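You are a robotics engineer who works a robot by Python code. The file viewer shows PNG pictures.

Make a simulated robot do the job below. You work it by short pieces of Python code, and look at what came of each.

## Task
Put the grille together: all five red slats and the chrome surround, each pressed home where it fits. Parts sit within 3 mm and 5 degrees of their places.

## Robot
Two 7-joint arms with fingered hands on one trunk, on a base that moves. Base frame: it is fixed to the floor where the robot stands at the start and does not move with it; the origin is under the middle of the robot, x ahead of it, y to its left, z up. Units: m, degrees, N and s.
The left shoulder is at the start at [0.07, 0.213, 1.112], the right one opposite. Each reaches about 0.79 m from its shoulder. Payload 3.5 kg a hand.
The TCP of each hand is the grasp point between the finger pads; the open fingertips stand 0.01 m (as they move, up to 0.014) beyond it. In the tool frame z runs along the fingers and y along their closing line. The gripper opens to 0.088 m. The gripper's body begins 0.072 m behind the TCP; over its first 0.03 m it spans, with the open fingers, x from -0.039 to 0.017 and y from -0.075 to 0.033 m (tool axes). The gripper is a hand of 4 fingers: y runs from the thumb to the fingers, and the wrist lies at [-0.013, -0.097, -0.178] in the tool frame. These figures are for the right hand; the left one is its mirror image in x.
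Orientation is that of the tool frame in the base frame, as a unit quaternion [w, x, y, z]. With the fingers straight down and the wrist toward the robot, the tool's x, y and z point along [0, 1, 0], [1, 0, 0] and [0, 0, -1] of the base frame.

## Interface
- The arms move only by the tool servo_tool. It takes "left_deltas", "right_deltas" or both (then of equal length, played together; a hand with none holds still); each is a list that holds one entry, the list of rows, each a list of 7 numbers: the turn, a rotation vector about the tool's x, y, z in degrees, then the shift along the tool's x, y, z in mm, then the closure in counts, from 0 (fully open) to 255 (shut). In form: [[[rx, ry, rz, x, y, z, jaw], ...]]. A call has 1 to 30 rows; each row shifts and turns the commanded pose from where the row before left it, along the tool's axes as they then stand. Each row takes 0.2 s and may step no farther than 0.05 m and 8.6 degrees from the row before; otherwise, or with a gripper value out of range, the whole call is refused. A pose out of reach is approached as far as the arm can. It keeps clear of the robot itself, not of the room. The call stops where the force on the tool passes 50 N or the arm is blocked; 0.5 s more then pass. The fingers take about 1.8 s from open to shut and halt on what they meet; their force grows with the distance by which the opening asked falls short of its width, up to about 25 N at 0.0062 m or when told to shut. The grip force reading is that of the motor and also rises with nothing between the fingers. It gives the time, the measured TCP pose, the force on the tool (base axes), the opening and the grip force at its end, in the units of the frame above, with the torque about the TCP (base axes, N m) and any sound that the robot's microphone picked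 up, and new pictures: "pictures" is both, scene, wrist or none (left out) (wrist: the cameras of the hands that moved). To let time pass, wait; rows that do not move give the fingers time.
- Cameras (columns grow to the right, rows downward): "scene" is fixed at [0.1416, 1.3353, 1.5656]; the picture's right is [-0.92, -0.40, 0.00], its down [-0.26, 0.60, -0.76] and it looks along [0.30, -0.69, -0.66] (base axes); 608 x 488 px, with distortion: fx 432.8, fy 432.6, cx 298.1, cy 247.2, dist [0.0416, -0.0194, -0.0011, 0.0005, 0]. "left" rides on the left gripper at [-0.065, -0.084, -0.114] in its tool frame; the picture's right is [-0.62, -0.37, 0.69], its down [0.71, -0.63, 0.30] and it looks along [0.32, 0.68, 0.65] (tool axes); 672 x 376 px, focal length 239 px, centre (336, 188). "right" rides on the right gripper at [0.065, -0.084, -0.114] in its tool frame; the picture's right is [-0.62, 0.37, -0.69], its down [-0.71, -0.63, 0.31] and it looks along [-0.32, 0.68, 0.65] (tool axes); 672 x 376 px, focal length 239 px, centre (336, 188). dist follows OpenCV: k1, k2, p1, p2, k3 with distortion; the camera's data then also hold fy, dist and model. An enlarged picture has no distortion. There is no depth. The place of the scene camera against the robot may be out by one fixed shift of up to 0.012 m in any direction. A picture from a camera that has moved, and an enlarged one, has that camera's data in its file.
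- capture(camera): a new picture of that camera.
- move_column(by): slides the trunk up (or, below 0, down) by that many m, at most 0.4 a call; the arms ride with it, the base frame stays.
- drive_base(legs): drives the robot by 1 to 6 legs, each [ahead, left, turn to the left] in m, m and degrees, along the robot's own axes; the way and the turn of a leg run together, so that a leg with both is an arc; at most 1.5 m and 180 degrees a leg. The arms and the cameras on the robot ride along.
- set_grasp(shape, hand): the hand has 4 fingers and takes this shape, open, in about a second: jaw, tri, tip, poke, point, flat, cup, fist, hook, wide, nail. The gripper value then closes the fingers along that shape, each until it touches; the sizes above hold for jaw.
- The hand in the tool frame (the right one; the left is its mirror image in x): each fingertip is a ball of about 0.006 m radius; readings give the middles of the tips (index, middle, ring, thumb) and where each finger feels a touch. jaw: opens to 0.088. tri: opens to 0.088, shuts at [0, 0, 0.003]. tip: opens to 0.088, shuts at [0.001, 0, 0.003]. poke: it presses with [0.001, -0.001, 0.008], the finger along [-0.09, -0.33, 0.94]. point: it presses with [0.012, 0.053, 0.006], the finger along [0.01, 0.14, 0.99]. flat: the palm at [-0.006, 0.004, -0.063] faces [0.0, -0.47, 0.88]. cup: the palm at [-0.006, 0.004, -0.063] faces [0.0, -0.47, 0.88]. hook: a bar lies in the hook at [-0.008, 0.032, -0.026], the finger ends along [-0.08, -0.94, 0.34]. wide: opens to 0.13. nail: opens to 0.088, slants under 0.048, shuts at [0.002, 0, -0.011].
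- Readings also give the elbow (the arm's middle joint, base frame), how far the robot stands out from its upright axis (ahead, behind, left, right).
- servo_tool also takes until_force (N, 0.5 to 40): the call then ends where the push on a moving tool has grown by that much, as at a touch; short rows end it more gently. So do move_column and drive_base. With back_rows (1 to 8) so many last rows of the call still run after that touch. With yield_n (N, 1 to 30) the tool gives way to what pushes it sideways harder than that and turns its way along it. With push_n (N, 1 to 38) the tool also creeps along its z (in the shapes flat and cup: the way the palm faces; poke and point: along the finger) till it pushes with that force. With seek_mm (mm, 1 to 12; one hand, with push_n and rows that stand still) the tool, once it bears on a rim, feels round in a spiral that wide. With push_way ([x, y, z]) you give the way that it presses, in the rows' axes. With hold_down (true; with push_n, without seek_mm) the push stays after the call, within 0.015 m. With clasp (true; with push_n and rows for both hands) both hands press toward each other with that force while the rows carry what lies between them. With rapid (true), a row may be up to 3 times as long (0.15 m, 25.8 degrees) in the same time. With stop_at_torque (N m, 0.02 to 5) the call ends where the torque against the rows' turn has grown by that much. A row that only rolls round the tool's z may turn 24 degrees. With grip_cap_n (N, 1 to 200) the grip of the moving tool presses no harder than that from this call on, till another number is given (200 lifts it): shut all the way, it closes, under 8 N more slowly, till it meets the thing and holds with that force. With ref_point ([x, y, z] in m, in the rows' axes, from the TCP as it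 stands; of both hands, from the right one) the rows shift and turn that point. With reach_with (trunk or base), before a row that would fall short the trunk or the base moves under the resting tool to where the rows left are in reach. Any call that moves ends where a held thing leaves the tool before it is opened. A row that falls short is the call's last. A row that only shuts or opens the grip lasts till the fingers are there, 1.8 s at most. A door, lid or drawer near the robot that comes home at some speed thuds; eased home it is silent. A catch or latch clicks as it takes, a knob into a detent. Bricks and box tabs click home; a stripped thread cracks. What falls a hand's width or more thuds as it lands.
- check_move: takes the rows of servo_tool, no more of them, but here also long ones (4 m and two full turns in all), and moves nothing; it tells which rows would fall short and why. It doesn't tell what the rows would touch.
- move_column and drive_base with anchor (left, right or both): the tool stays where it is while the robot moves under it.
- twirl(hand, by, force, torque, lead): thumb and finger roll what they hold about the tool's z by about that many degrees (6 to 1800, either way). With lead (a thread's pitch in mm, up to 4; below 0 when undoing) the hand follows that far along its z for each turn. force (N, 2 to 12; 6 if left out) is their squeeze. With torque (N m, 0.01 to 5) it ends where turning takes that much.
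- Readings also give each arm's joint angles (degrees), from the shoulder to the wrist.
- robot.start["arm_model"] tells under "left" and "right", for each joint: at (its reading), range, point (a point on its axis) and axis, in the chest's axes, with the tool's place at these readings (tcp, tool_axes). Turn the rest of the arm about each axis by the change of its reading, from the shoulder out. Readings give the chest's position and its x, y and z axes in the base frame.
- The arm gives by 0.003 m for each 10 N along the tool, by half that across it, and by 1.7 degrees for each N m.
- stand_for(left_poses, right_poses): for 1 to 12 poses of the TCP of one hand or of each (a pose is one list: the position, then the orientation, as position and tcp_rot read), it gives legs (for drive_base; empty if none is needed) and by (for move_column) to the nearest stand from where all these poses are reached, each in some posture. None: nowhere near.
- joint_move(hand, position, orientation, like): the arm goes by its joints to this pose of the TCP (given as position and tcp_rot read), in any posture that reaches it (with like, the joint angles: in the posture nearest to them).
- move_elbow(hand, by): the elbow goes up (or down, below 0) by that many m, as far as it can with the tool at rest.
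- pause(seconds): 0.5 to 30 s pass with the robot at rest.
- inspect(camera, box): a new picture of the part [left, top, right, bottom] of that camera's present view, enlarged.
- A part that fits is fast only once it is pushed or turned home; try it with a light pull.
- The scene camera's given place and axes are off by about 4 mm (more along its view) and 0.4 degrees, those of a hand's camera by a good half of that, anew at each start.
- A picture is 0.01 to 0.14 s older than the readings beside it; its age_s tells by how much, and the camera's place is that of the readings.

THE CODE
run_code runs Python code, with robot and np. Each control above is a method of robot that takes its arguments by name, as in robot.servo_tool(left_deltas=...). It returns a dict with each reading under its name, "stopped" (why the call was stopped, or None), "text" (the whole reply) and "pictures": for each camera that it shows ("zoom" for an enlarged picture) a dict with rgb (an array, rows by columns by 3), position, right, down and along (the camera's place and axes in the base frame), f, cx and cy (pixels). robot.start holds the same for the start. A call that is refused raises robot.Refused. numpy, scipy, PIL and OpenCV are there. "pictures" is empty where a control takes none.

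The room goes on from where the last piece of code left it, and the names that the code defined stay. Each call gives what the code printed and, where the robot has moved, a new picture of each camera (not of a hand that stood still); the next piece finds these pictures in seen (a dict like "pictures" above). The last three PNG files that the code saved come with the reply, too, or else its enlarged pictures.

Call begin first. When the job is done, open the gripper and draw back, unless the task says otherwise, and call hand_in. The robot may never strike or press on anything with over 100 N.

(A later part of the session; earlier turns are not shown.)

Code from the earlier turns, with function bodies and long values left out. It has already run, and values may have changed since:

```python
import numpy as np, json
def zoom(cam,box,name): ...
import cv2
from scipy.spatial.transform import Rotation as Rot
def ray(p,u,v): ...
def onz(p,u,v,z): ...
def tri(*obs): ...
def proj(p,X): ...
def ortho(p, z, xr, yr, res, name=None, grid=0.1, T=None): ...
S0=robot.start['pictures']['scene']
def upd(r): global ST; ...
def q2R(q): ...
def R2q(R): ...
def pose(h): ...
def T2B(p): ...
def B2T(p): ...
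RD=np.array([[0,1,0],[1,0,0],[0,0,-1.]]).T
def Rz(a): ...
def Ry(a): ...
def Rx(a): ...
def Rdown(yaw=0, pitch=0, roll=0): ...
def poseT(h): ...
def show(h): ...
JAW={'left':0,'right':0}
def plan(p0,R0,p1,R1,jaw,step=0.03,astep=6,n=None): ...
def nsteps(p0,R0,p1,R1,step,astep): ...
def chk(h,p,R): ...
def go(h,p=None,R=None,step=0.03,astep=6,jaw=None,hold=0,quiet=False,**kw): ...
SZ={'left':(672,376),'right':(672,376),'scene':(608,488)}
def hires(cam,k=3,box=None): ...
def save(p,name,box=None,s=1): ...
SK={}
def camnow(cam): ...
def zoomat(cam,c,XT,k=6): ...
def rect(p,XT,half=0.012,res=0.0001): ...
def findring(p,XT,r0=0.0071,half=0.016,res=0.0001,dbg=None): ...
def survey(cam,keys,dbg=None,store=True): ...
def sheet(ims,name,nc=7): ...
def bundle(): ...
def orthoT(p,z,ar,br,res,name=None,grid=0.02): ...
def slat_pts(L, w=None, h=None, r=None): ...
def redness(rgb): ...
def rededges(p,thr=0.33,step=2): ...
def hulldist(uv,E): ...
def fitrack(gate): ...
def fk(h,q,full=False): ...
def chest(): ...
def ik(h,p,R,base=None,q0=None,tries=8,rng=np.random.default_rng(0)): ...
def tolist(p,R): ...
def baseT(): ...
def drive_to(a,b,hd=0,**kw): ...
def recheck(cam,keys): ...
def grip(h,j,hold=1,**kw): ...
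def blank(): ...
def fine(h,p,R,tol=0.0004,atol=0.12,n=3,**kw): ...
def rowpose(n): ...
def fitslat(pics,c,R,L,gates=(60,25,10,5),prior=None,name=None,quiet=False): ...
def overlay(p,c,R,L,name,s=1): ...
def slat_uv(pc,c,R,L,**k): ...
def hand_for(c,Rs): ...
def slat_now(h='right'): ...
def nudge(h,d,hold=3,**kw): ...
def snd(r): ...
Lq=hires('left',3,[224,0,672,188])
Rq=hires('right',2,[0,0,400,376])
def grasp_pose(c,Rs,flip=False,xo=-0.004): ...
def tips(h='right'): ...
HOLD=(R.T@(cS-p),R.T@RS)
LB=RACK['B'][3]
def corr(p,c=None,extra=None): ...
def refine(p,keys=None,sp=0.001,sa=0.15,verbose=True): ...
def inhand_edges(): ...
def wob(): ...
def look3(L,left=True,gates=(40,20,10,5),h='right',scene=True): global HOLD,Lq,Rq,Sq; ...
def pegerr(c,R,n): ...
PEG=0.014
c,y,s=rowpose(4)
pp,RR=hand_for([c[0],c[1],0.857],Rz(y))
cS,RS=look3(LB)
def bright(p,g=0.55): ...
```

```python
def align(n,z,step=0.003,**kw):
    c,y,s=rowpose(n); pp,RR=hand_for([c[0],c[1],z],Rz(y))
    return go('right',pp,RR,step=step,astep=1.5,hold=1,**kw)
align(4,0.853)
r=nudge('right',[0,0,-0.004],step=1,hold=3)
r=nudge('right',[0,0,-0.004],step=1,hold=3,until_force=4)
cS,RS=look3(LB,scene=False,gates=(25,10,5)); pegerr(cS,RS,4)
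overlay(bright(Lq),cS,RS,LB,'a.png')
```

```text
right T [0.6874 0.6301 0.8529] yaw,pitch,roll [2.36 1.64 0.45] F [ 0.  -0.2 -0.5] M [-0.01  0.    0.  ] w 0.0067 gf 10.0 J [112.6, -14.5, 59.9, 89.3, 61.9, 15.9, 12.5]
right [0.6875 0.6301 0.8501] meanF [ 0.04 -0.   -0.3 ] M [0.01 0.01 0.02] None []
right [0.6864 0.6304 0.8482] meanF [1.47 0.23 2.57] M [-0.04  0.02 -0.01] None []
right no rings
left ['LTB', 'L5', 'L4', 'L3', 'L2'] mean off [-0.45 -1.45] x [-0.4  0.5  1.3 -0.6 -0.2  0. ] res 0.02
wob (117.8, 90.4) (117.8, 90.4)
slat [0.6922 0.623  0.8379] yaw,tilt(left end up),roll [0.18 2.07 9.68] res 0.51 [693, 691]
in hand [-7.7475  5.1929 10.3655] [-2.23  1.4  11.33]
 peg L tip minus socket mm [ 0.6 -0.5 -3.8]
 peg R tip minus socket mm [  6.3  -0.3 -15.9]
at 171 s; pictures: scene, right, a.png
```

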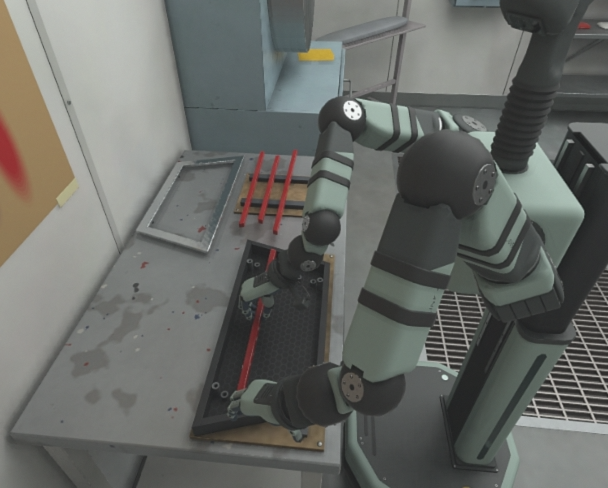

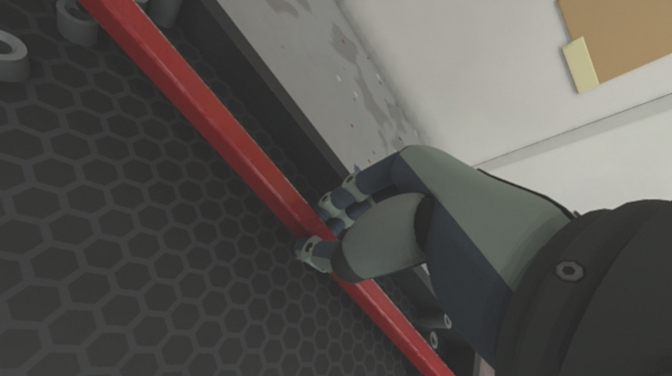

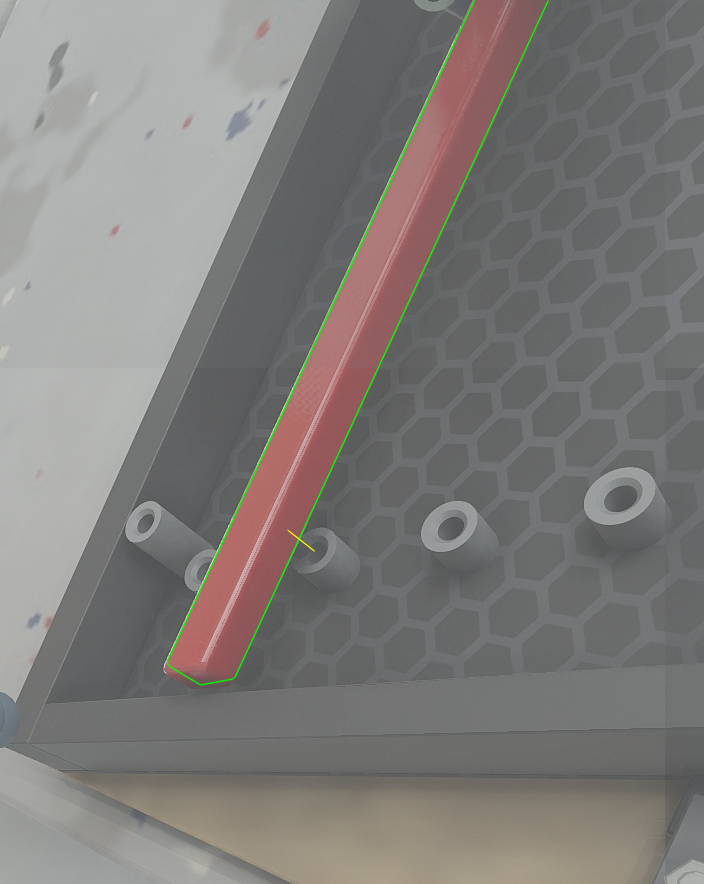

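```python
def enh(rgb,lo=1,hi=99.5,g=0.8):
    f=rgb.astype(float); y=f.mean(2); a,b=np.percentile(y,lo),np.percentile(y,hi)
    return (255*np.clip((f-a)/(b-a),0,1)**g).astype(np.uint8)
def closeup(cam,XT,half=110,k=6):
    c=corr(camnow(cam)) if cam!='scene' else corr(dict(S0,cam='scene'))
    p=zoomat(cam,c,XT,k)
    if p is None: return np.zeros((4*half,4*half,3),np.uint8)
    u,v=proj(corr(p),T2B(XT)); M=np.array([[2,0,2*half-2*u],[0,2,2*half-2*v]],float)
    H,W=p['rgb'].shape[:2]; sub=p['rgb'][max(0,int(v-half)):int(v+half),max(0,int(u-half)):int(u+half)].astype(float).mean(2)
    a,b=np.percentile(sub,1),np.percentile(sub,99.5)
    im=(255*np.clip((p['rgb']-a*0.8)/(b*1.1-a*0.8),0,1)**0.8).astype(np.uint8)
    return cv2.warpAffine(im,M,(4*half,4*half),flags=cv2.INTER_CUBIC)
HOLD=(np.array([-0.0058,-0.0015,0.001]),RD.T@Rz(-3))
cS,RS=look3(LB,gates=(25,10,5)); pegerr(cS,RS,4)
sheet([closeup('left',SK['L4']),closeup('right',SK['L4']),closeup('scene',SK['L4'])],'a.png')
```

```text
scene ['LTB', 'L5', 'RTB', 'R5'] mean off [ 0.04 -0.  ] x [ 0.  -0.   0.2 -0.   0.   0.1] res 0.04
right no rings
left ['LTB', 'L5', 'L4', 'L3', 'L2'] mean off [-0.45 -1.45] x [-0.4  0.5  1.3 -0.6 -0.2  0. ] res 0.02
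wob (117.8, 90.5) (117.8, 90.5)
slat [0.6853 0.6227 0.8478] yaw,tilt(left end up),roll [-1.56 -0.52  0.29] res 0.61 [614, 700, 660]
in hand [-7.6531 -1.4541  0.2679] [-3.9  -1.24  1.92]
 peg L tip minus socket mm [ 2.2 -1.7 -1.8]
 peg R tip minus socket mm [-2.3 -1.6  1.3]
at 171 s; pictures: a.png
```

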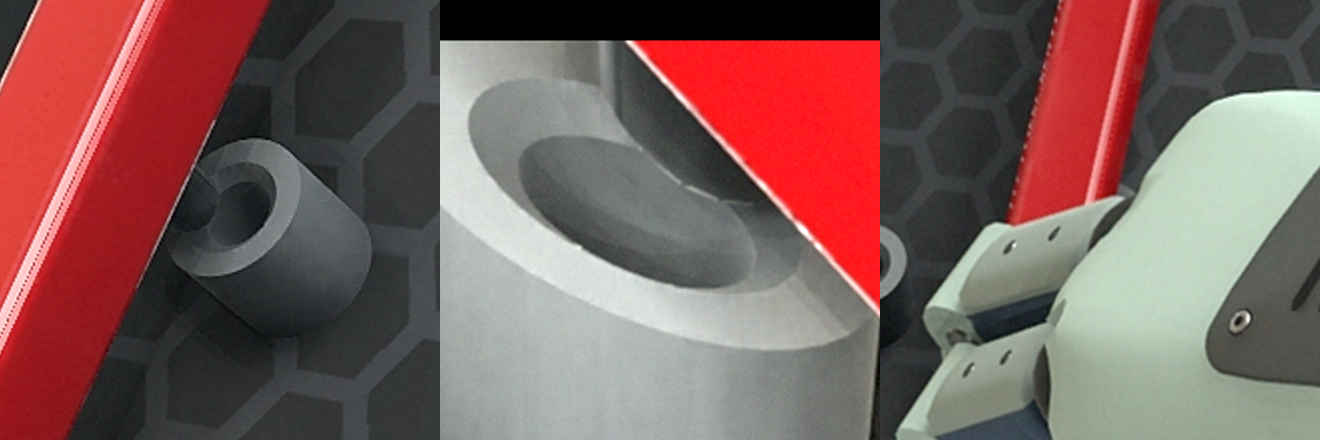

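```python
def adj(h,d=(0,0,0),rv=(0,0,0),n=1,hold=3,**kw):
    p,R=poseT(h); R1=Rot.from_rotvec(np.radians(rv)).as_matrix()@R
    rows=plan(p,R,p+np.array(d)*1e-3,R1,JAW[h],n=n)+[[0,0,0,0,0,0,JAW[h]]]*hold
    r=upd(robot.servo_tool(**{h+'_deltas':[rows]},**kw))
    mf=r.get(h+'_mean force'); print(h,poseT(h)[0],'meanF',None if mf is None else B2T(mf).round(2),'M',B2T(r[h+'_moment']).round(2),r['stopped'],snd(r))
    return r
adj('right',(0,0,1.5),hold=1)
adj('right',(0,1,0),(0,0,0.8),hold=2); print(wob())
adj('right',(0,0,-3),n=3); print(wob())
sheet([closeup('left',SK['L4']),closeup('right',SK['L4'])],'a.png')
```

```text
right [0.6865 0.6304 0.8484] meanF None M [-0.01 -0.03  0.03] None []
right [0.6875 0.6311 0.8481] meanF [-0.15 -1.21  0.07] M [ 0.    0.01 -0.03] None []
(120.0, 88.3)
right [0.6877 0.6313 0.8467] meanF [-0.36 -3.18  5.43] M [-0.01  0.03  0.  ] None []
(120.3, 89.3)
at 174 s; pictures: scene, a.png
```

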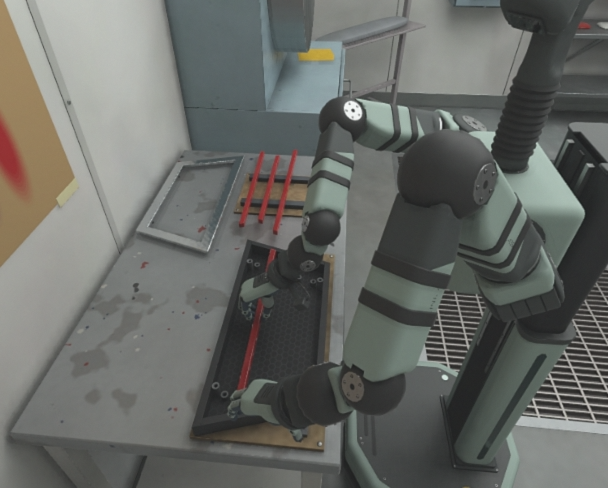

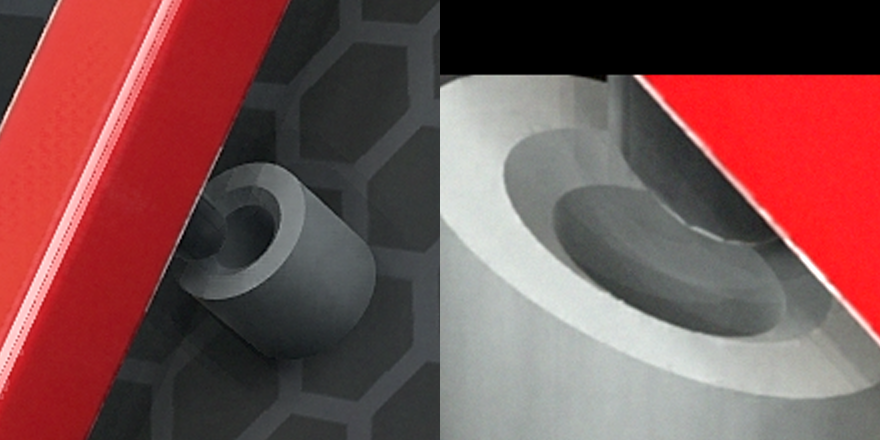

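```python
adj('right',(0,-0.7,1.5),hold=3)
for i in range(3):
    adj('right',(0,0,0),(0,0,1.0),hold=3); print(wob())
sheet([closeup('left',SK['L4']),closeup('right',SK['L4'])],'a.png')
```

```text
right [0.6877 0.6311 0.8471] meanF [-0.11 -2.1   2.86] M [-0.01  0.   -0.06] None []
right [0.6876 0.6309 0.8471] meanF [-0.31 -0.51  2.02] M [ 0.    0.01 -0.02] None []
(125.6, 85.8)
right [0.6845 0.6311 0.8479] meanF [-0.71 -0.45  1.81] M [-0.04  0.01 -0.03] None []
(126.3, 84.8)
right [0.6869 0.6311 0.8472] meanF [-1.66 -0.34  1.46] M [-0.04  0.07 -0.05] None []
(131.4, 81.6)
at 178 s; pictures: scene, right, a.png
```

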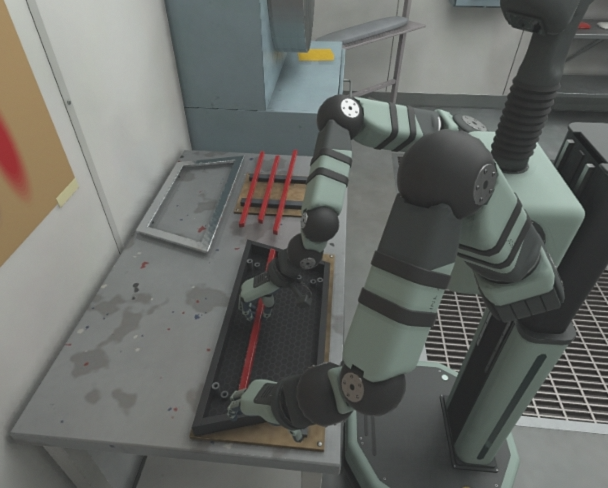

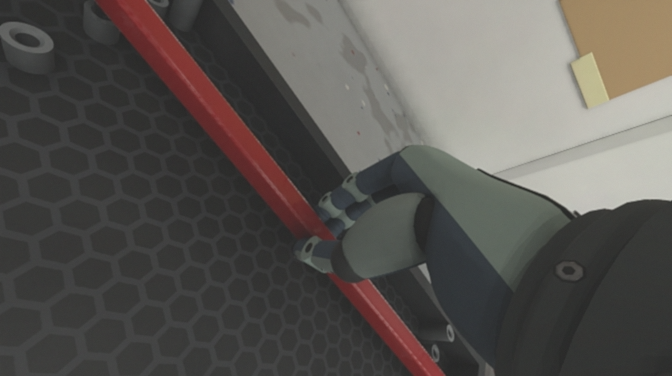

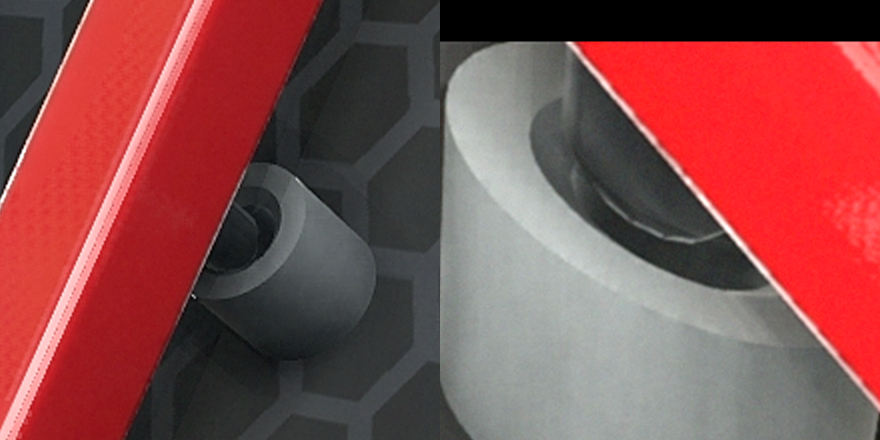

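```python
HOLD=(HOLD[0],RD.T@Rz(-6))
cS,RS=look3(LB,gates=(25,10,5)); pegerr(cS,RS,4)
sheet([closeup('left',cS+RS@[0,LB/2,-0.005]),closeup('scene',cS+RS@[0,-LB/2,0]),closeup('scene',SK['R4'])],'a.png')
```

```text
scene ['LTB', 'L5', 'RTB', 'R5'] mean off [0.04 0.  ] x [ 0.  -0.   0.2 -0.   0.   0.1] res 0.04
right ['L3'] mean off [1.37 1.08] x [-0.6  1.  -0.1 -0.2 -0.2 -0.4] res 0.01
left ['LTB', 'L5', 'L4', 'L3', 'L2'] mean off [-2.12  0.81] x [-0.7 -0.9  1.2  0.3 -0.4 -0.4] res 0.02
wob (131.4, 81.7) (131.4, 81.6)
slat [0.6846 0.6224 0.8465] yaw,tilt(left end up),roll [-0.96 -0.8   3.05] res 0.64 [601, 693, 697]
in hand [-8.4376 -3.1217  0.5114] [-6.86 -1.72  4.52]
 peg L tip minus socket mm [-1.2 -2.1 -3.9]
 peg R tip minus socket mm [-2.2 -2.   0.8]
at 178 s; pictures: a.png
```

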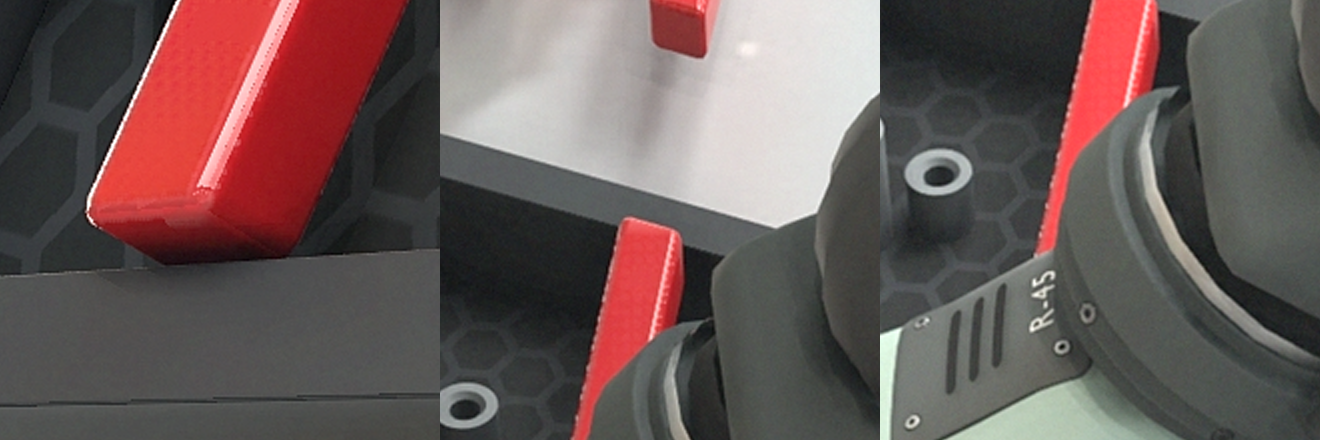

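```python
adj('right',(0,0,-0.5),hold=2)
adj('right',(-0.5,0,0),(0,0,-4.5),n=3,hold=3); print(wob()); show('right')
sheet([closeup('left',SK['L4']),closeup('right',SK['L4']),closeup('right',SK['R4'])],'a.png')
```

```text
right [0.6869 0.6311 0.8472] meanF [-1.98 -0.13  1.66] M [-0.03  0.06 -0.1 ] None []
right [0.6864 0.6313 0.8469] meanF [-0.87  0.28  1.97] M [-0.    0.02  0.02] None []
(107.3, 96.3)
right T [0.6864 0.6313 0.8469] yaw,pitch,roll [1.62 1.83 0.59] F [-1.1  1.3  1.3] M [-0.    0.02  0.02] w 0.0063 gf 9.9 J [110.9, -15.1, 60.0, 88.3, 62.9, 17.1, 13.1]
at 180 s; pictures: scene, right, a.png
```

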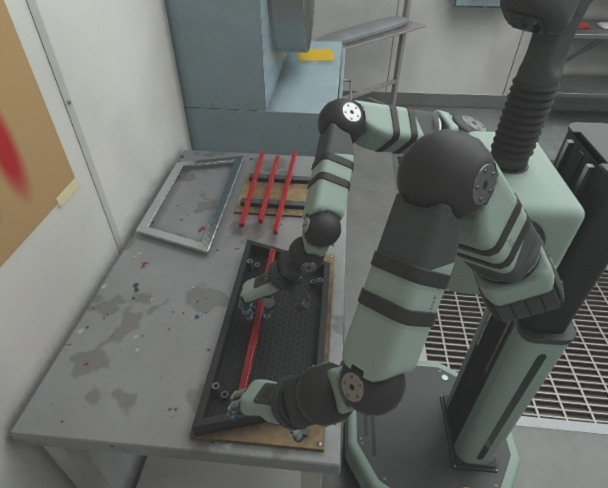

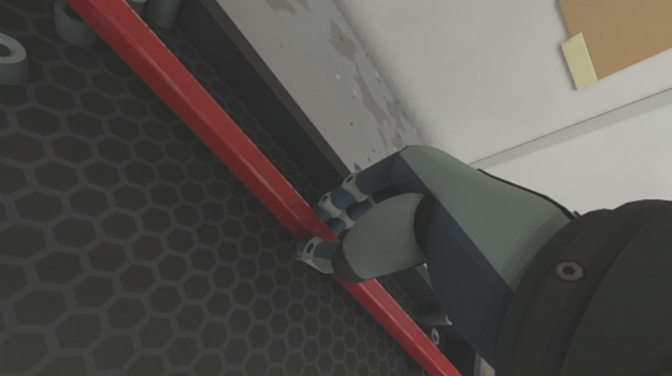

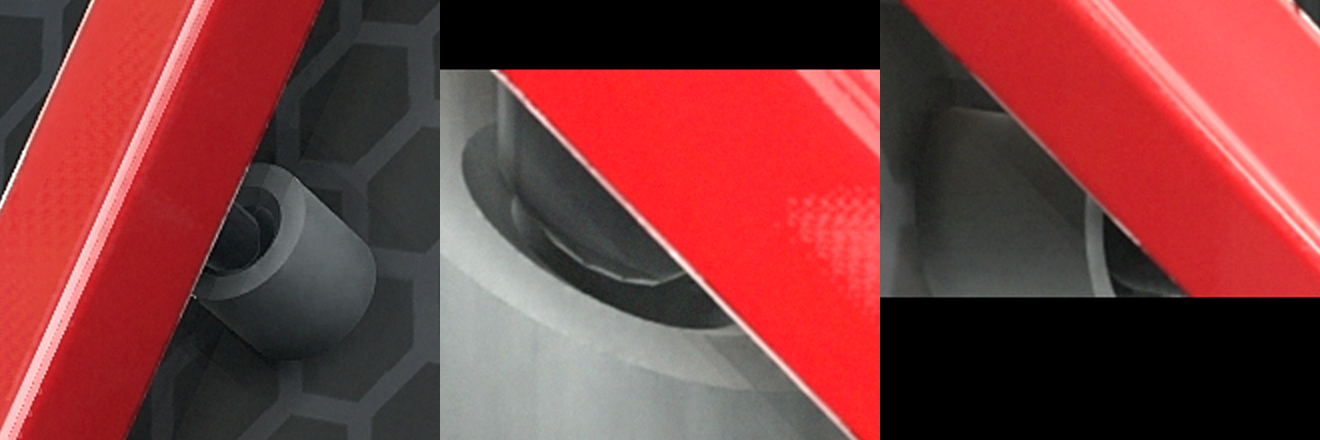

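```python
adj('right',(-0.4,0,0),(0,0,0.4),hold=1)
for i in range(5):
    r=adj('right',(0,0,-1.5),hold=3); tips()
    if B2T(r['right_mean force'])[2]>11: break
sheet([closeup('left',SK['L4']),closeup('right',SK['L4']),closeup('right',SK['R4'])],'a.png')
```

```text
right [0.6864 0.6313 0.8469] meanF None M [-0.03 -0.01 -0.03] None []
right [0.6868 0.6307 0.8471] meanF [-0.4   0.5   3.07] M [-0.02  0.02 -0.03] None []
tips [[5.6, 8.7, 4.7], [-9.4, 8.6, 3.2], [-23.0, 9.3, 0.2], [-0.8, -13.6, 2.8]] 10.2
right [0.6864 0.6311 0.8472] meanF [-0.73  0.01  4.65] M [-0.06  0.05  0.03] None []
tips [[5.6, 8.7, 4.7], [-9.4, 8.6, 3.2], [-23.0, 9.3, 0.2], [-0.8, -13.6, 2.8]] 10.0
right [0.6872 0.6294 0.8454] meanF [-1.28 -0.1   5.32] M [-0.02  0.02 -0.03] None []
tips [[5.6, 8.7, 4.7], [-9.8, 8.3, 3.1], [-23.0, 9.3, 0.2], [0.2, -13.6, 3.4]] 10.1
right [0.6866 0.6305 0.8437] meanF [-1.19 -0.14  5.91] M [-0.02  0.06  0.02] None []
tips [[5.6, 8.7, 4.7], [-9.8, 8.3, 3.1], [-23.0, 9.3, 0.2], [0.2, -13.6, 3.4]] 9.7
right [0.6867 0.6299 0.8435] meanF [-1.08 -0.94  6.92] M [-0.    0.02 -0.01] None []
tips [[5.5, 8.0, 3.3], [-9.8, 8.3, 3.1], [-23.0, 9.3, 0.2], [0.0, -14.6, 2.0]] 10.3
at 185 s; pictures: scene, right, a.png
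```

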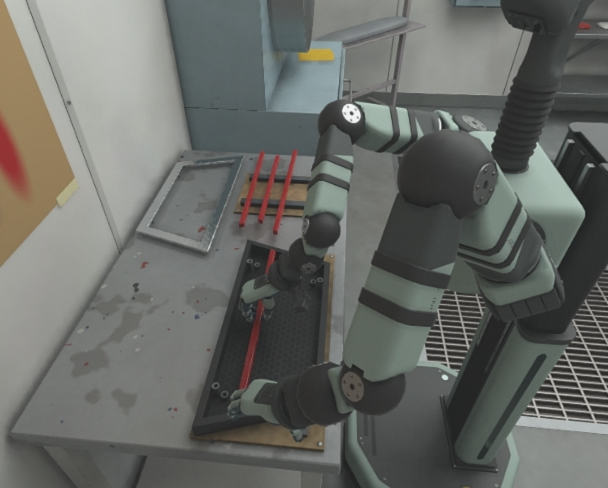

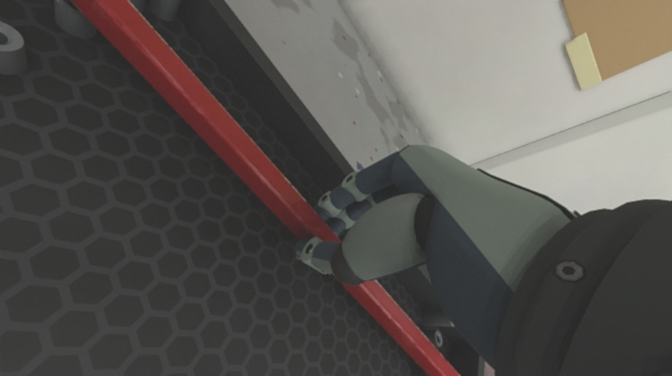

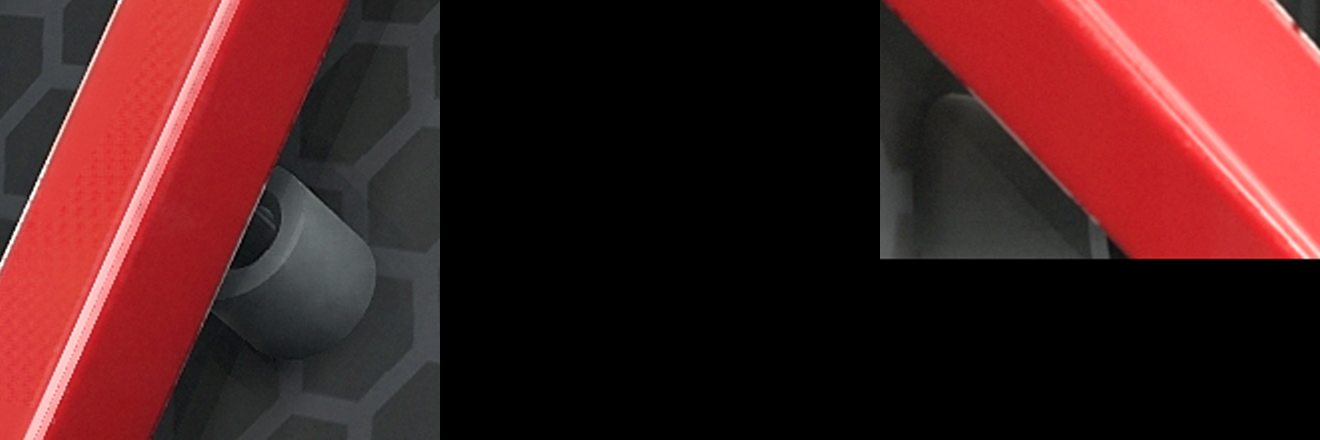

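```python
for i in range(7):
    r=adj('right',(-0.1,0,-1.5),hold=3); print('  ',wob())
    if B2T(r['right_mean force'])[2]>13: break
tips()
HOLD=(HOLD[0],RD.T@Rz(-2.8))
cS,RS=look3(LB,gates=(40,20,10,5)); pegerr(cS,RS,4)
sheet([closeup('left',SK['L4']),closeup('right',SK['R4']),closeup('left',cS+RS@[0,LB/2,0])],'a.png')
```

```text
right [0.6861 0.6305 0.8423] meanF [-1.34 -1.69  8.6 ] M [-0.01  0.04 -0.02] None []
   (112.9, 95.4)
right [0.6871 0.6306 0.8409] meanF [-0.57 -1.53 10.53] M [-0.04  0.08  0.  ] None []
   (113.0, 96.0)
right [0.6868 0.631  0.8396] meanF [-0.56 -1.83 12.33] M [-0.04  0.02 -0.01] None []
   (113.2, 96.4)
right [0.686  0.6309 0.8397] meanF [-1.12 -2.2  14.23] M [-0.02  0.04 -0.02] None []
   (113.5, 96.9)
tips [[5.5, 8.0, 3.3], [-9.8, 8.3, 3.1], [-23.0, 9.3, 0.2], [0.1, -14.0, 2.5]] 10.3
scene ['L5', 'RTB', 'R5'] mean off [ 0.06 -0.02] x [-0.  -0.1  0.3 -0.1  0.   0.2] res 0.01
right no rings
left ['LTB', 'L5', 'L3', 'L2'] mean off [-2.06  0.86] x [-0.7 -1.   1.1  0.3 -0.3 -0.4] res 0.02
wob (113.5, 96.9) (113.5, 96.9)
slat [0.685  0.6221 0.8403] yaw,tilt(left end up),roll [-0.92 -0.58  4.53] res 0.67 [610, 693, 681]
in hand [-8.6959 -1.2777 -0.7127] [-2.93 -1.3   6.58]
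 peg L tip minus socket mm [-1.5 -2.3 -9.4]
 peg R tip minus socket mm [-2.2 -2.2 -6. ]
at 189 s; pictures: scene, a.png
```

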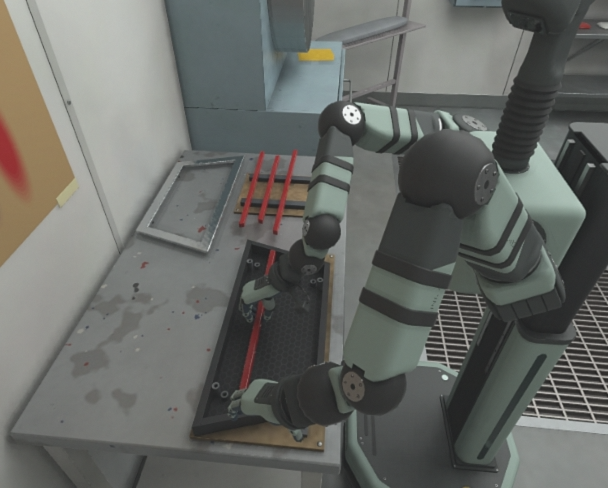

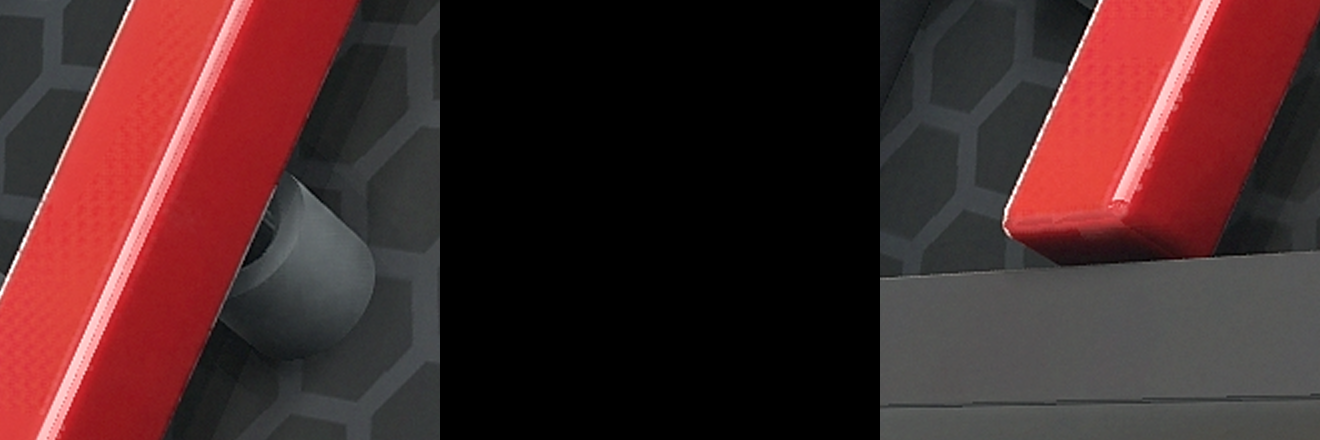

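```python
adj('right',(0,0,6),n=3,hold=3)
r=grip('right',175,hold=1)
p,R=poseT('right'); go('right',p+[0,0,0.06],R,step=0.01)
go('left',[0.66,0.84,0.93],Rdown(0))
for h in('left','right'):
    r=upd(robot.set_grasp(shape='poke',hand=h)); JAW[h]=0; tips(h)
go('right',[0.66,0.46,0.92],Rdown(0))
Sq=refine(hires('scene',6,[215,235,335,400])); Lq=refine(hires('left',3,[336,0,672,376])); Rq=refine(hires('right',2,[0,0,400,376]))
cS,RS=fitslat([Sq,Lq,Rq],cS,Rz(-0.8),LB,gates=(25,10,5)); pegerr(cS,RS,4)
overlay(Sq,cS,RS,LB,'a.png')
```

```text
right [0.6871 0.631  0.8406] meanF [-0.73 -1.3   4.46] M [-0.    0.03 -0.02] None []
right jaw 175 w 0.0276 gf 0.1 tips [[5.6, 20.3, 4.1], [-9.5, 20.2, 2.8], [-23.3, 20.3, 1.2], [-0.1, -21.2, 2.3]] {} None
right T [0.6867 0.6313 0.899 ] yaw,pitch,roll [2.03 1.83 0.58] F [ 0.3  0.1 -0.7] M [ 0.02 -0.02 -0.01] w 0.028 gf 0.1 J [117.8, -12.8, 64.3, 90.6, 65.1, 11.5, 12.1]
left T [0.6614 0.8412 0.9278] yaw,pitch,roll [ 0.14 -0.16  0.03] F [-0.2 -0.  -0.7] M [0.   0.01 0.01] w 0.0877 gf 0.0 J [146.7, -4.3, -32.9, 126.3, -32.7, 11.0, -15.5]
tips [[-1.8, 5.1, 4.4], [7.0, -3.0, -37.4], [20.3, -6.8, -44.3], [-9.1, 1.7, -32.9]] 0.1
tips [[-1.0, 14.0, 6.4], [-8.7, -3.4, -35.2], [-20.6, -6.0, -43.6], [26.0, 34.0, -24.6]] 0.0
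right T [0.6598 0.4613 0.9191] yaw,pitch,roll [ 0.07 -0.2   0.28] F [ 0.4  0.8 -1.1] M [0. 0. 0.] w 0.0 gf 0.0 J [125.3, 18.1, 61.0, 123.1, 65.3, 17.2, 11.8]
scene ['L5', 'L3', 'L2', 'L1', 'LTF', 'RTB', 'R5', 'R3', 'R2', 'R1'] mean off [0.06 0.  ] x [ 0.1 -0.3 -0.  -0.1  0.   0.1] res 0.03
left ['LTB', 'L5', 'L3', 'L2', 'L1'] mean off [-0.79  0.6 ] x [ 0.2 -0.7  0.4  0.3 -0.1 -0.3] res 0.01
right ['R3', 'R2', 'R1', 'RTF'] mean off [0.25 0.69] x [-0.1  0.8  0.7 -0.4  0.1  0. ] res 0.03
slat [0.6855 0.6241 0.8386] yaw,tilt(left end up),roll [-0.81  0.05  3.71] res 0.44 [625, 787, 580]
 peg L tip minus socket mm [-1.1 -0.  -9.3]
 peg R tip minus socket mm [-1.2 -0.  -9.6]
at 201 s; pictures: scene, right, left, a.png
```

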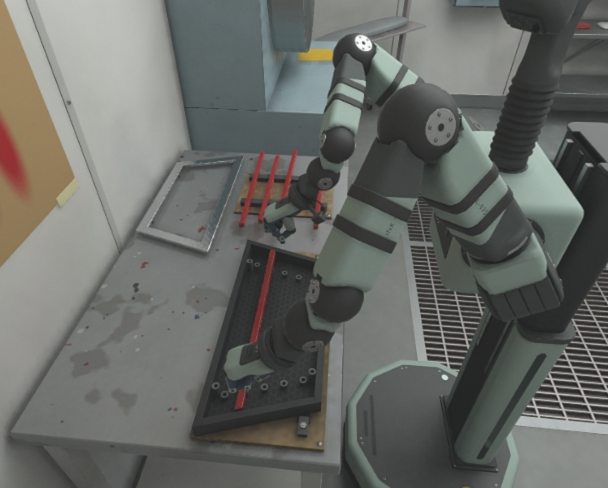

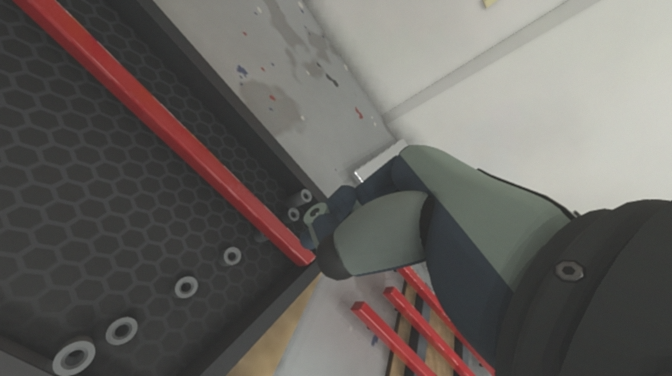

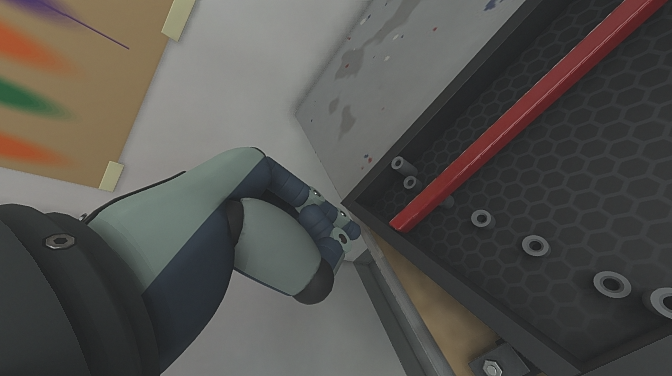

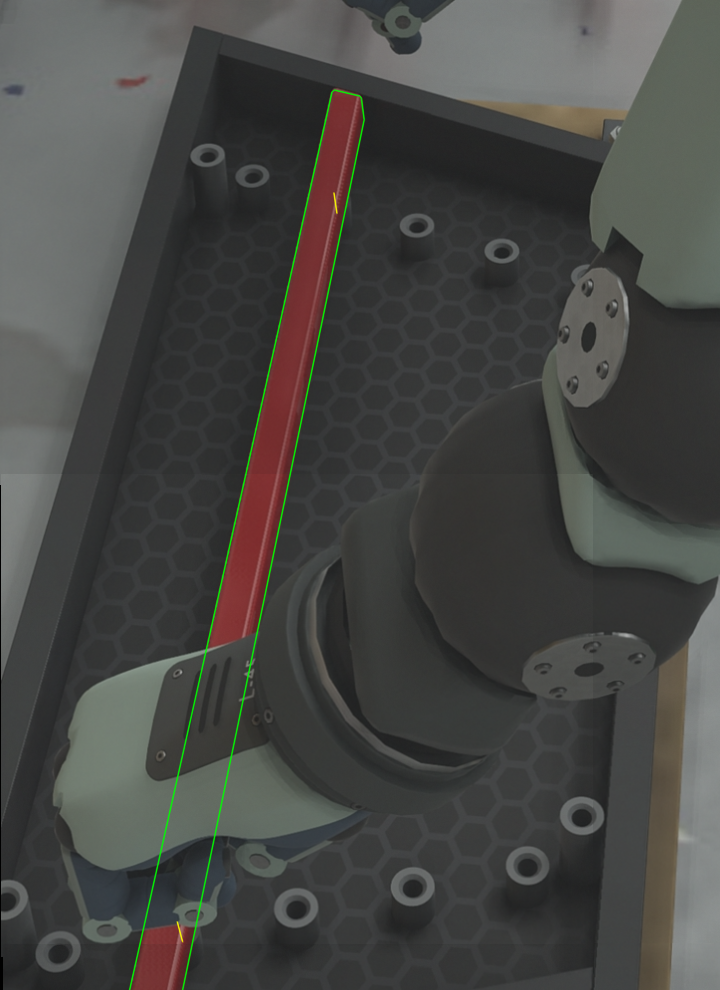

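```python
tips('left');tips('right')
upd(robot.set_grasp(shape='jaw',hand='right')); upd(robot.pause(seconds=1)); tips('right')
upd(robot.set_grasp(shape='poke',hand='right')); upd(robot.pause(seconds=1)); tips('right'); tips('left')
```

```text
tips [[-2.0, -0.6, 1.9], [6.8, -3.1, -40.4], [21.5, -6.2, -46.4], [-4.5, -2.7, -34.2]] 0.0
tips [[3.7, -10.4, -2.5], [-7.5, -2.6, -39.6], [-20.9, -6.5, -45.5], [12.6, 4.6, -33.5]] 0.0
tips [[4.6, 48.9, 2.1], [-9.4, 50.2, 2.9], [-23.3, 50.6, 0.0], [0.1, -51.0, 1.0]] 0.0
tips [[2.4, 0.7, 2.8], [-8.2, -4.3, -39.0], [-21.3, -6.2, -46.4], [5.0, -3.5, -33.9]] 0.0
tips [[-2.0, -0.6, 1.9], [6.8, -3.1, -40.4], [21.5, -6.2, -46.4], [-4.5, -2.7, -34.2]] 0.0
at 205 s; pictures: scene
```

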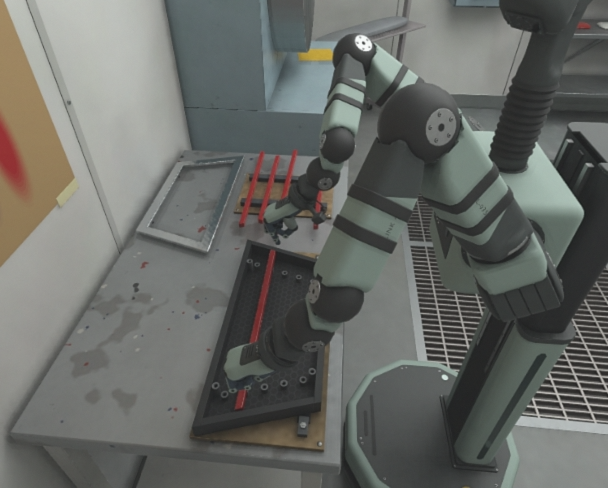

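```python
def go2(pl,Rl,pr,Rr,step=0.03,astep=6,hold=0,quiet=False,**kw):
    l0=poseT('left'); r0=poseT('right'); pl=np.array(pl,float); pr=np.array(pr,float)
    n=max(nsteps(*l0,pl,Rl,step,astep),nsteps(*r0,pr,Rr,step,astep))
    L=plan(*l0,pl,Rl,JAW['left'],n=n)+[[0,0,0,0,0,0,JAW['left']]]*hold; Rw=plan(*r0,pr,Rr,JAW['right'],n=n)+[[0,0,0,0,0,0,JAW['right']]]*hold
    for i in range(0,len(L),30):
        r=upd(robot.servo_tool(left_deltas=[L[i:i+30]],right_deltas=[Rw[i:i+30]],**kw))
        if r['stopped']: print('STOPPED',r['stopped']); break
    if not quiet: show('left'); show('right')
    return r
def adj2(dl,dr,n=1,hold=3,**kw):
    rows={}
    for h,d in(('left',dl),('right',dr)):
        p,R=poseT(h); rows[h+'_deltas']=[plan(p,R,p+np.array(d)*1e-3,R,JAW[h],n=n)+[[0,0,0,0,0,0,JAW[h]]]*hold]
    r=upd(robot.servo_tool(**rows,**kw)); F={}
    s=''
    for h in('left','right'):
        F[h]=B2T(r.get(h+'_mean force',r[h+'_ft_force'])); p,R=poseT(h); t=p+R@np.array(r[h+'_fingertips'][0])
        s+='%s tcp z %.4f tip %s F %s | '%(h[0],p[2],t.round(4),F[h].round(1))
    print(s,r['stopped'],snd(r)); return r,F
def over(n,z):
    R=Rdown(-0.8); out=[]
    for h,k in(('left','L'),('right','R')):
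        t=np.array([-0.002 if h=='left' else 0.002,0,0.0025]); out+=[np.array([*SK[k+str(n)][:2],z+0.006])-R@t,R]
    return out
go2(*over(4,0.875))
go2(*over(4,0.852),step=0.006,hold=2)
for i in range(8):
    r,F=adj2((0,0,-2),(0,0,-2))
    if max(F['left'][2],F['right'][2])>14: break
```

```text
left T [0.6889 0.7958 0.8832] yaw,pitch,roll [-0.75  0.18 -0.44] F [-0.1 -0.3  0.5] M [ 0.02 -0.01 -0.02] w 0.0 gf 0.0 J [138.0, -8.3, -24.8, 121.8, -28.1, 17.9, -6.6]
right T [0.6833 0.4516 0.8837] yaw,pitch,roll [-0.75 -0.02 -0.16] F [-0.2  0.6 -0.6] M [0.   0.   0.02] w 0.0 gf 0.0 J [119.8, 17.6, 56.7, 117.5, 61.2, 21.9, 7.1]
left T [0.6874 0.793  0.8612] yaw,pitch,roll [-0.75  0.12  0.23] F [ 0.2  0.8 -0.8] M [ 0.   -0.02  0.02] w 0.0 gf 0.1 J [134.4, -8.2, -23.6, 121.3, -26.8, 21.3, -6.1]
right T [0.6827 0.4577 0.861 ] yaw,pitch,roll [-0.75 -0.02 -0.16] F [ 0.4 -0.8 -0.2] M [-0.   -0.01 -0.04] w 0.0 gf 0.0 J [116.8, 15.9, 55.1, 116.2, 59.8, 24.8, 7.5]
l tcp z 0.8591 tip [0.6881 0.7912 0.8572] F [ 0.  -0.2  0.1] | r tcp z 0.8574 tip [0.6832 0.4591 0.8546] F [0.  0.1 0.2] |  None []
l tcp z 0.8567 tip [0.6872 0.7931 0.8548] F [-0.2 -0.4  0.1] | r tcp z 0.8577 tip [0.6843 0.4595 0.8549] F [-0.4  0.1  0.2] |  None []
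l tcp z 0.8557 tip [0.6868 0.7931 0.8549] F [ 0.1 -0.7  1.9] | r tcp z 0.8561 tip [0.685  0.4589 0.8527] F [0.4 1.  2.7] |  None []
l tcp z 0.8557 tip [0.6866 0.7928 0.8549] F [-0.3 -0.5  5.9] | r tcp z 0.8559 tip [0.6859 0.459  0.8527] F [1.5 0.  6.5] |  None []
l tcp z 0.8530 tip [0.6881 0.7905 0.8503] F [-0.8 -1.7  6.5] | r tcp z 0.8544 tip [0.6854 0.4585 0.8512] F [1.5 0.4 6.4] |  None []
l tcp z 0.8519 tip [0.6882 0.7915 0.8495] F [-1.2 -0.5  7.4] | r tcp z 0.8522 tip [0.6831 0.4593 0.8503] F [1.5 0.1 6.2] |  None ['heard: snap']
l tcp z 0.8498 tip [0.6825 0.7913 0.8501] F [2.9 0.3 7.9] | r tcp z 0.8504 tip [0.6779 0.459  0.8511] F [ 1.7 -0.8  5.7] |  None []
l tcp z 0.8491 tip [0.6827 0.7916 0.8501] F [ 2.4 -0.3  6.9] | r tcp z 0.8501 tip [0.6785 0.4581 0.8507] F [ 1.9 -0.3  9.3] |  None []
at 218 s; pictures: scene, right, left
```

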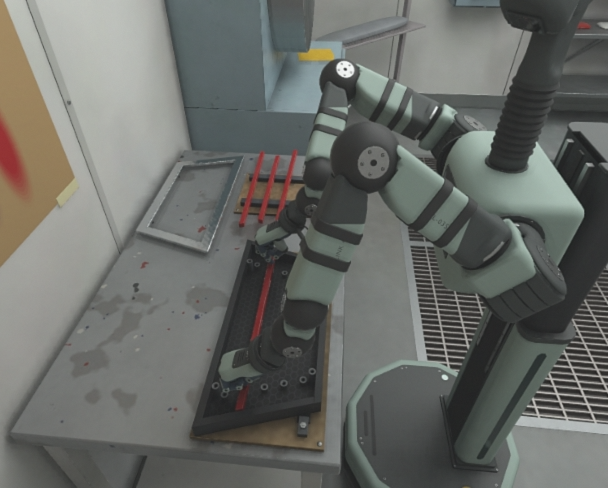

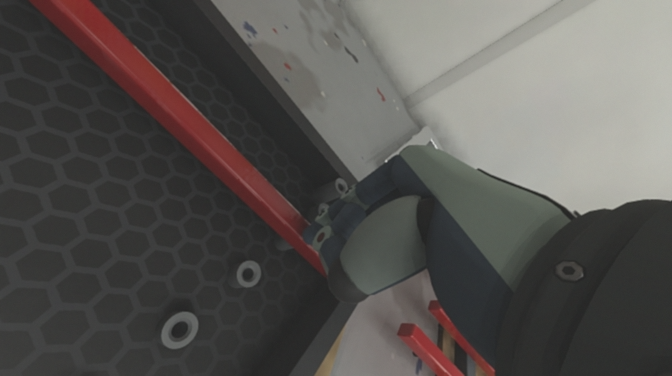

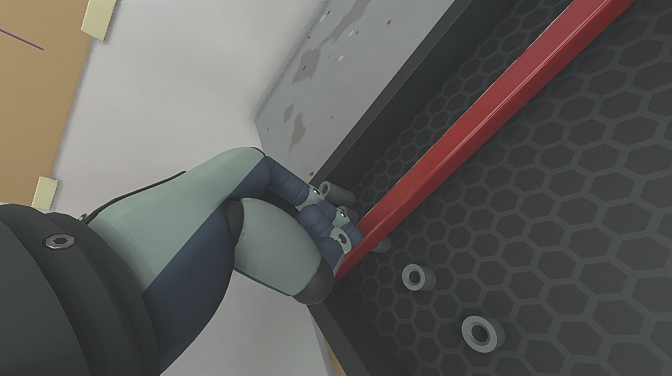

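```python
adj2((0,0,20),(0,0,20),n=5,hold=0)
go2([0.66,0.86,0.93],Rdown(0),[0.66,0.44,0.92],Rdown(0),hold=1)
def measure_static(L,c,R,sbox=[215,235,335,410]):
    global Sq,Lq,Rq
    Sq=refine(hires('scene',6,sbox)); Lq=refine(hires('left',3,[336,0,672,376])); Rq=refine(hires('right',2,[0,0,400,376]))
    return fitslat([Sq,Lq,Rq],c,R,L,gates=(25,10,5))
cS,RS=measure_static(LB,cS,Rz(-0.8)); pegerr(cS,RS,4)
sheet([closeup('left',SK['L4']),closeup('right',SK['R4']),closeup('scene',SK['R4'])],'a.png')
```

```text
l tcp z 0.8649 tip [0.6875 0.7896 0.8626] F [-0.1  0.7  0.4] | r tcp z 0.8646 tip [0.6845 0.4592 0.8624] F [-0.5 -0.   0.2] |  None []
left T [0.6613 0.8623 0.9299] yaw,pitch,roll [-0.34 -0.11  0.35] F [-0.3  0.6 -0.8] M [ 0.01 -0.03 -0.01] w 0.0 gf 0.1 J [146.2, -1.2, -36.1, 124.4, -34.7, 9.2, -19.1]
right T [0.6579 0.4389 0.9204] yaw,pitch,roll [0.14 0.03 0.16] F [-0.3 -0.   0.5] M [0.01 0.04 0.02] w 0.0 gf 0.0 J [126.6, 22.0, 59.1, 125.5, 64.0, 18.1, 9.5]
scene ['L5', 'L2', 'L1', 'LTF', 'RTB', 'R5', 'R3', 'R2', 'R1'] mean off [ 0.05 -0.  ] x [-0.1 -0.4 -0.1 -0.1  0.1  0.1] res 0.03
left ['LTB', 'L5', 'L3', 'L2', 'L1'] mean off [0.22 0.47] x [ 0.  -0.  -0.7  0.5  0.2  0.3] res 0.02
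right ['RTB', 'R5', 'R3', 'R2', 'R1', 'RTF'] mean off [-0.15 -0.85] x [-0.8 -0.4  0.8 -0.1 -0.2  0.8] res 0.03
slat [0.6852 0.6243 0.8342] yaw,tilt(left end up),roll [-0.82  0.03  2.5 ] res 0.35 [670, 722, 542]
 peg L tip minus socket mm [ -0.9   0.1 -13.7]
 peg R tip minus socket mm [ -1.    0.1 -13.9]
at 221 s; pictures: scene, right, left, a.png
```

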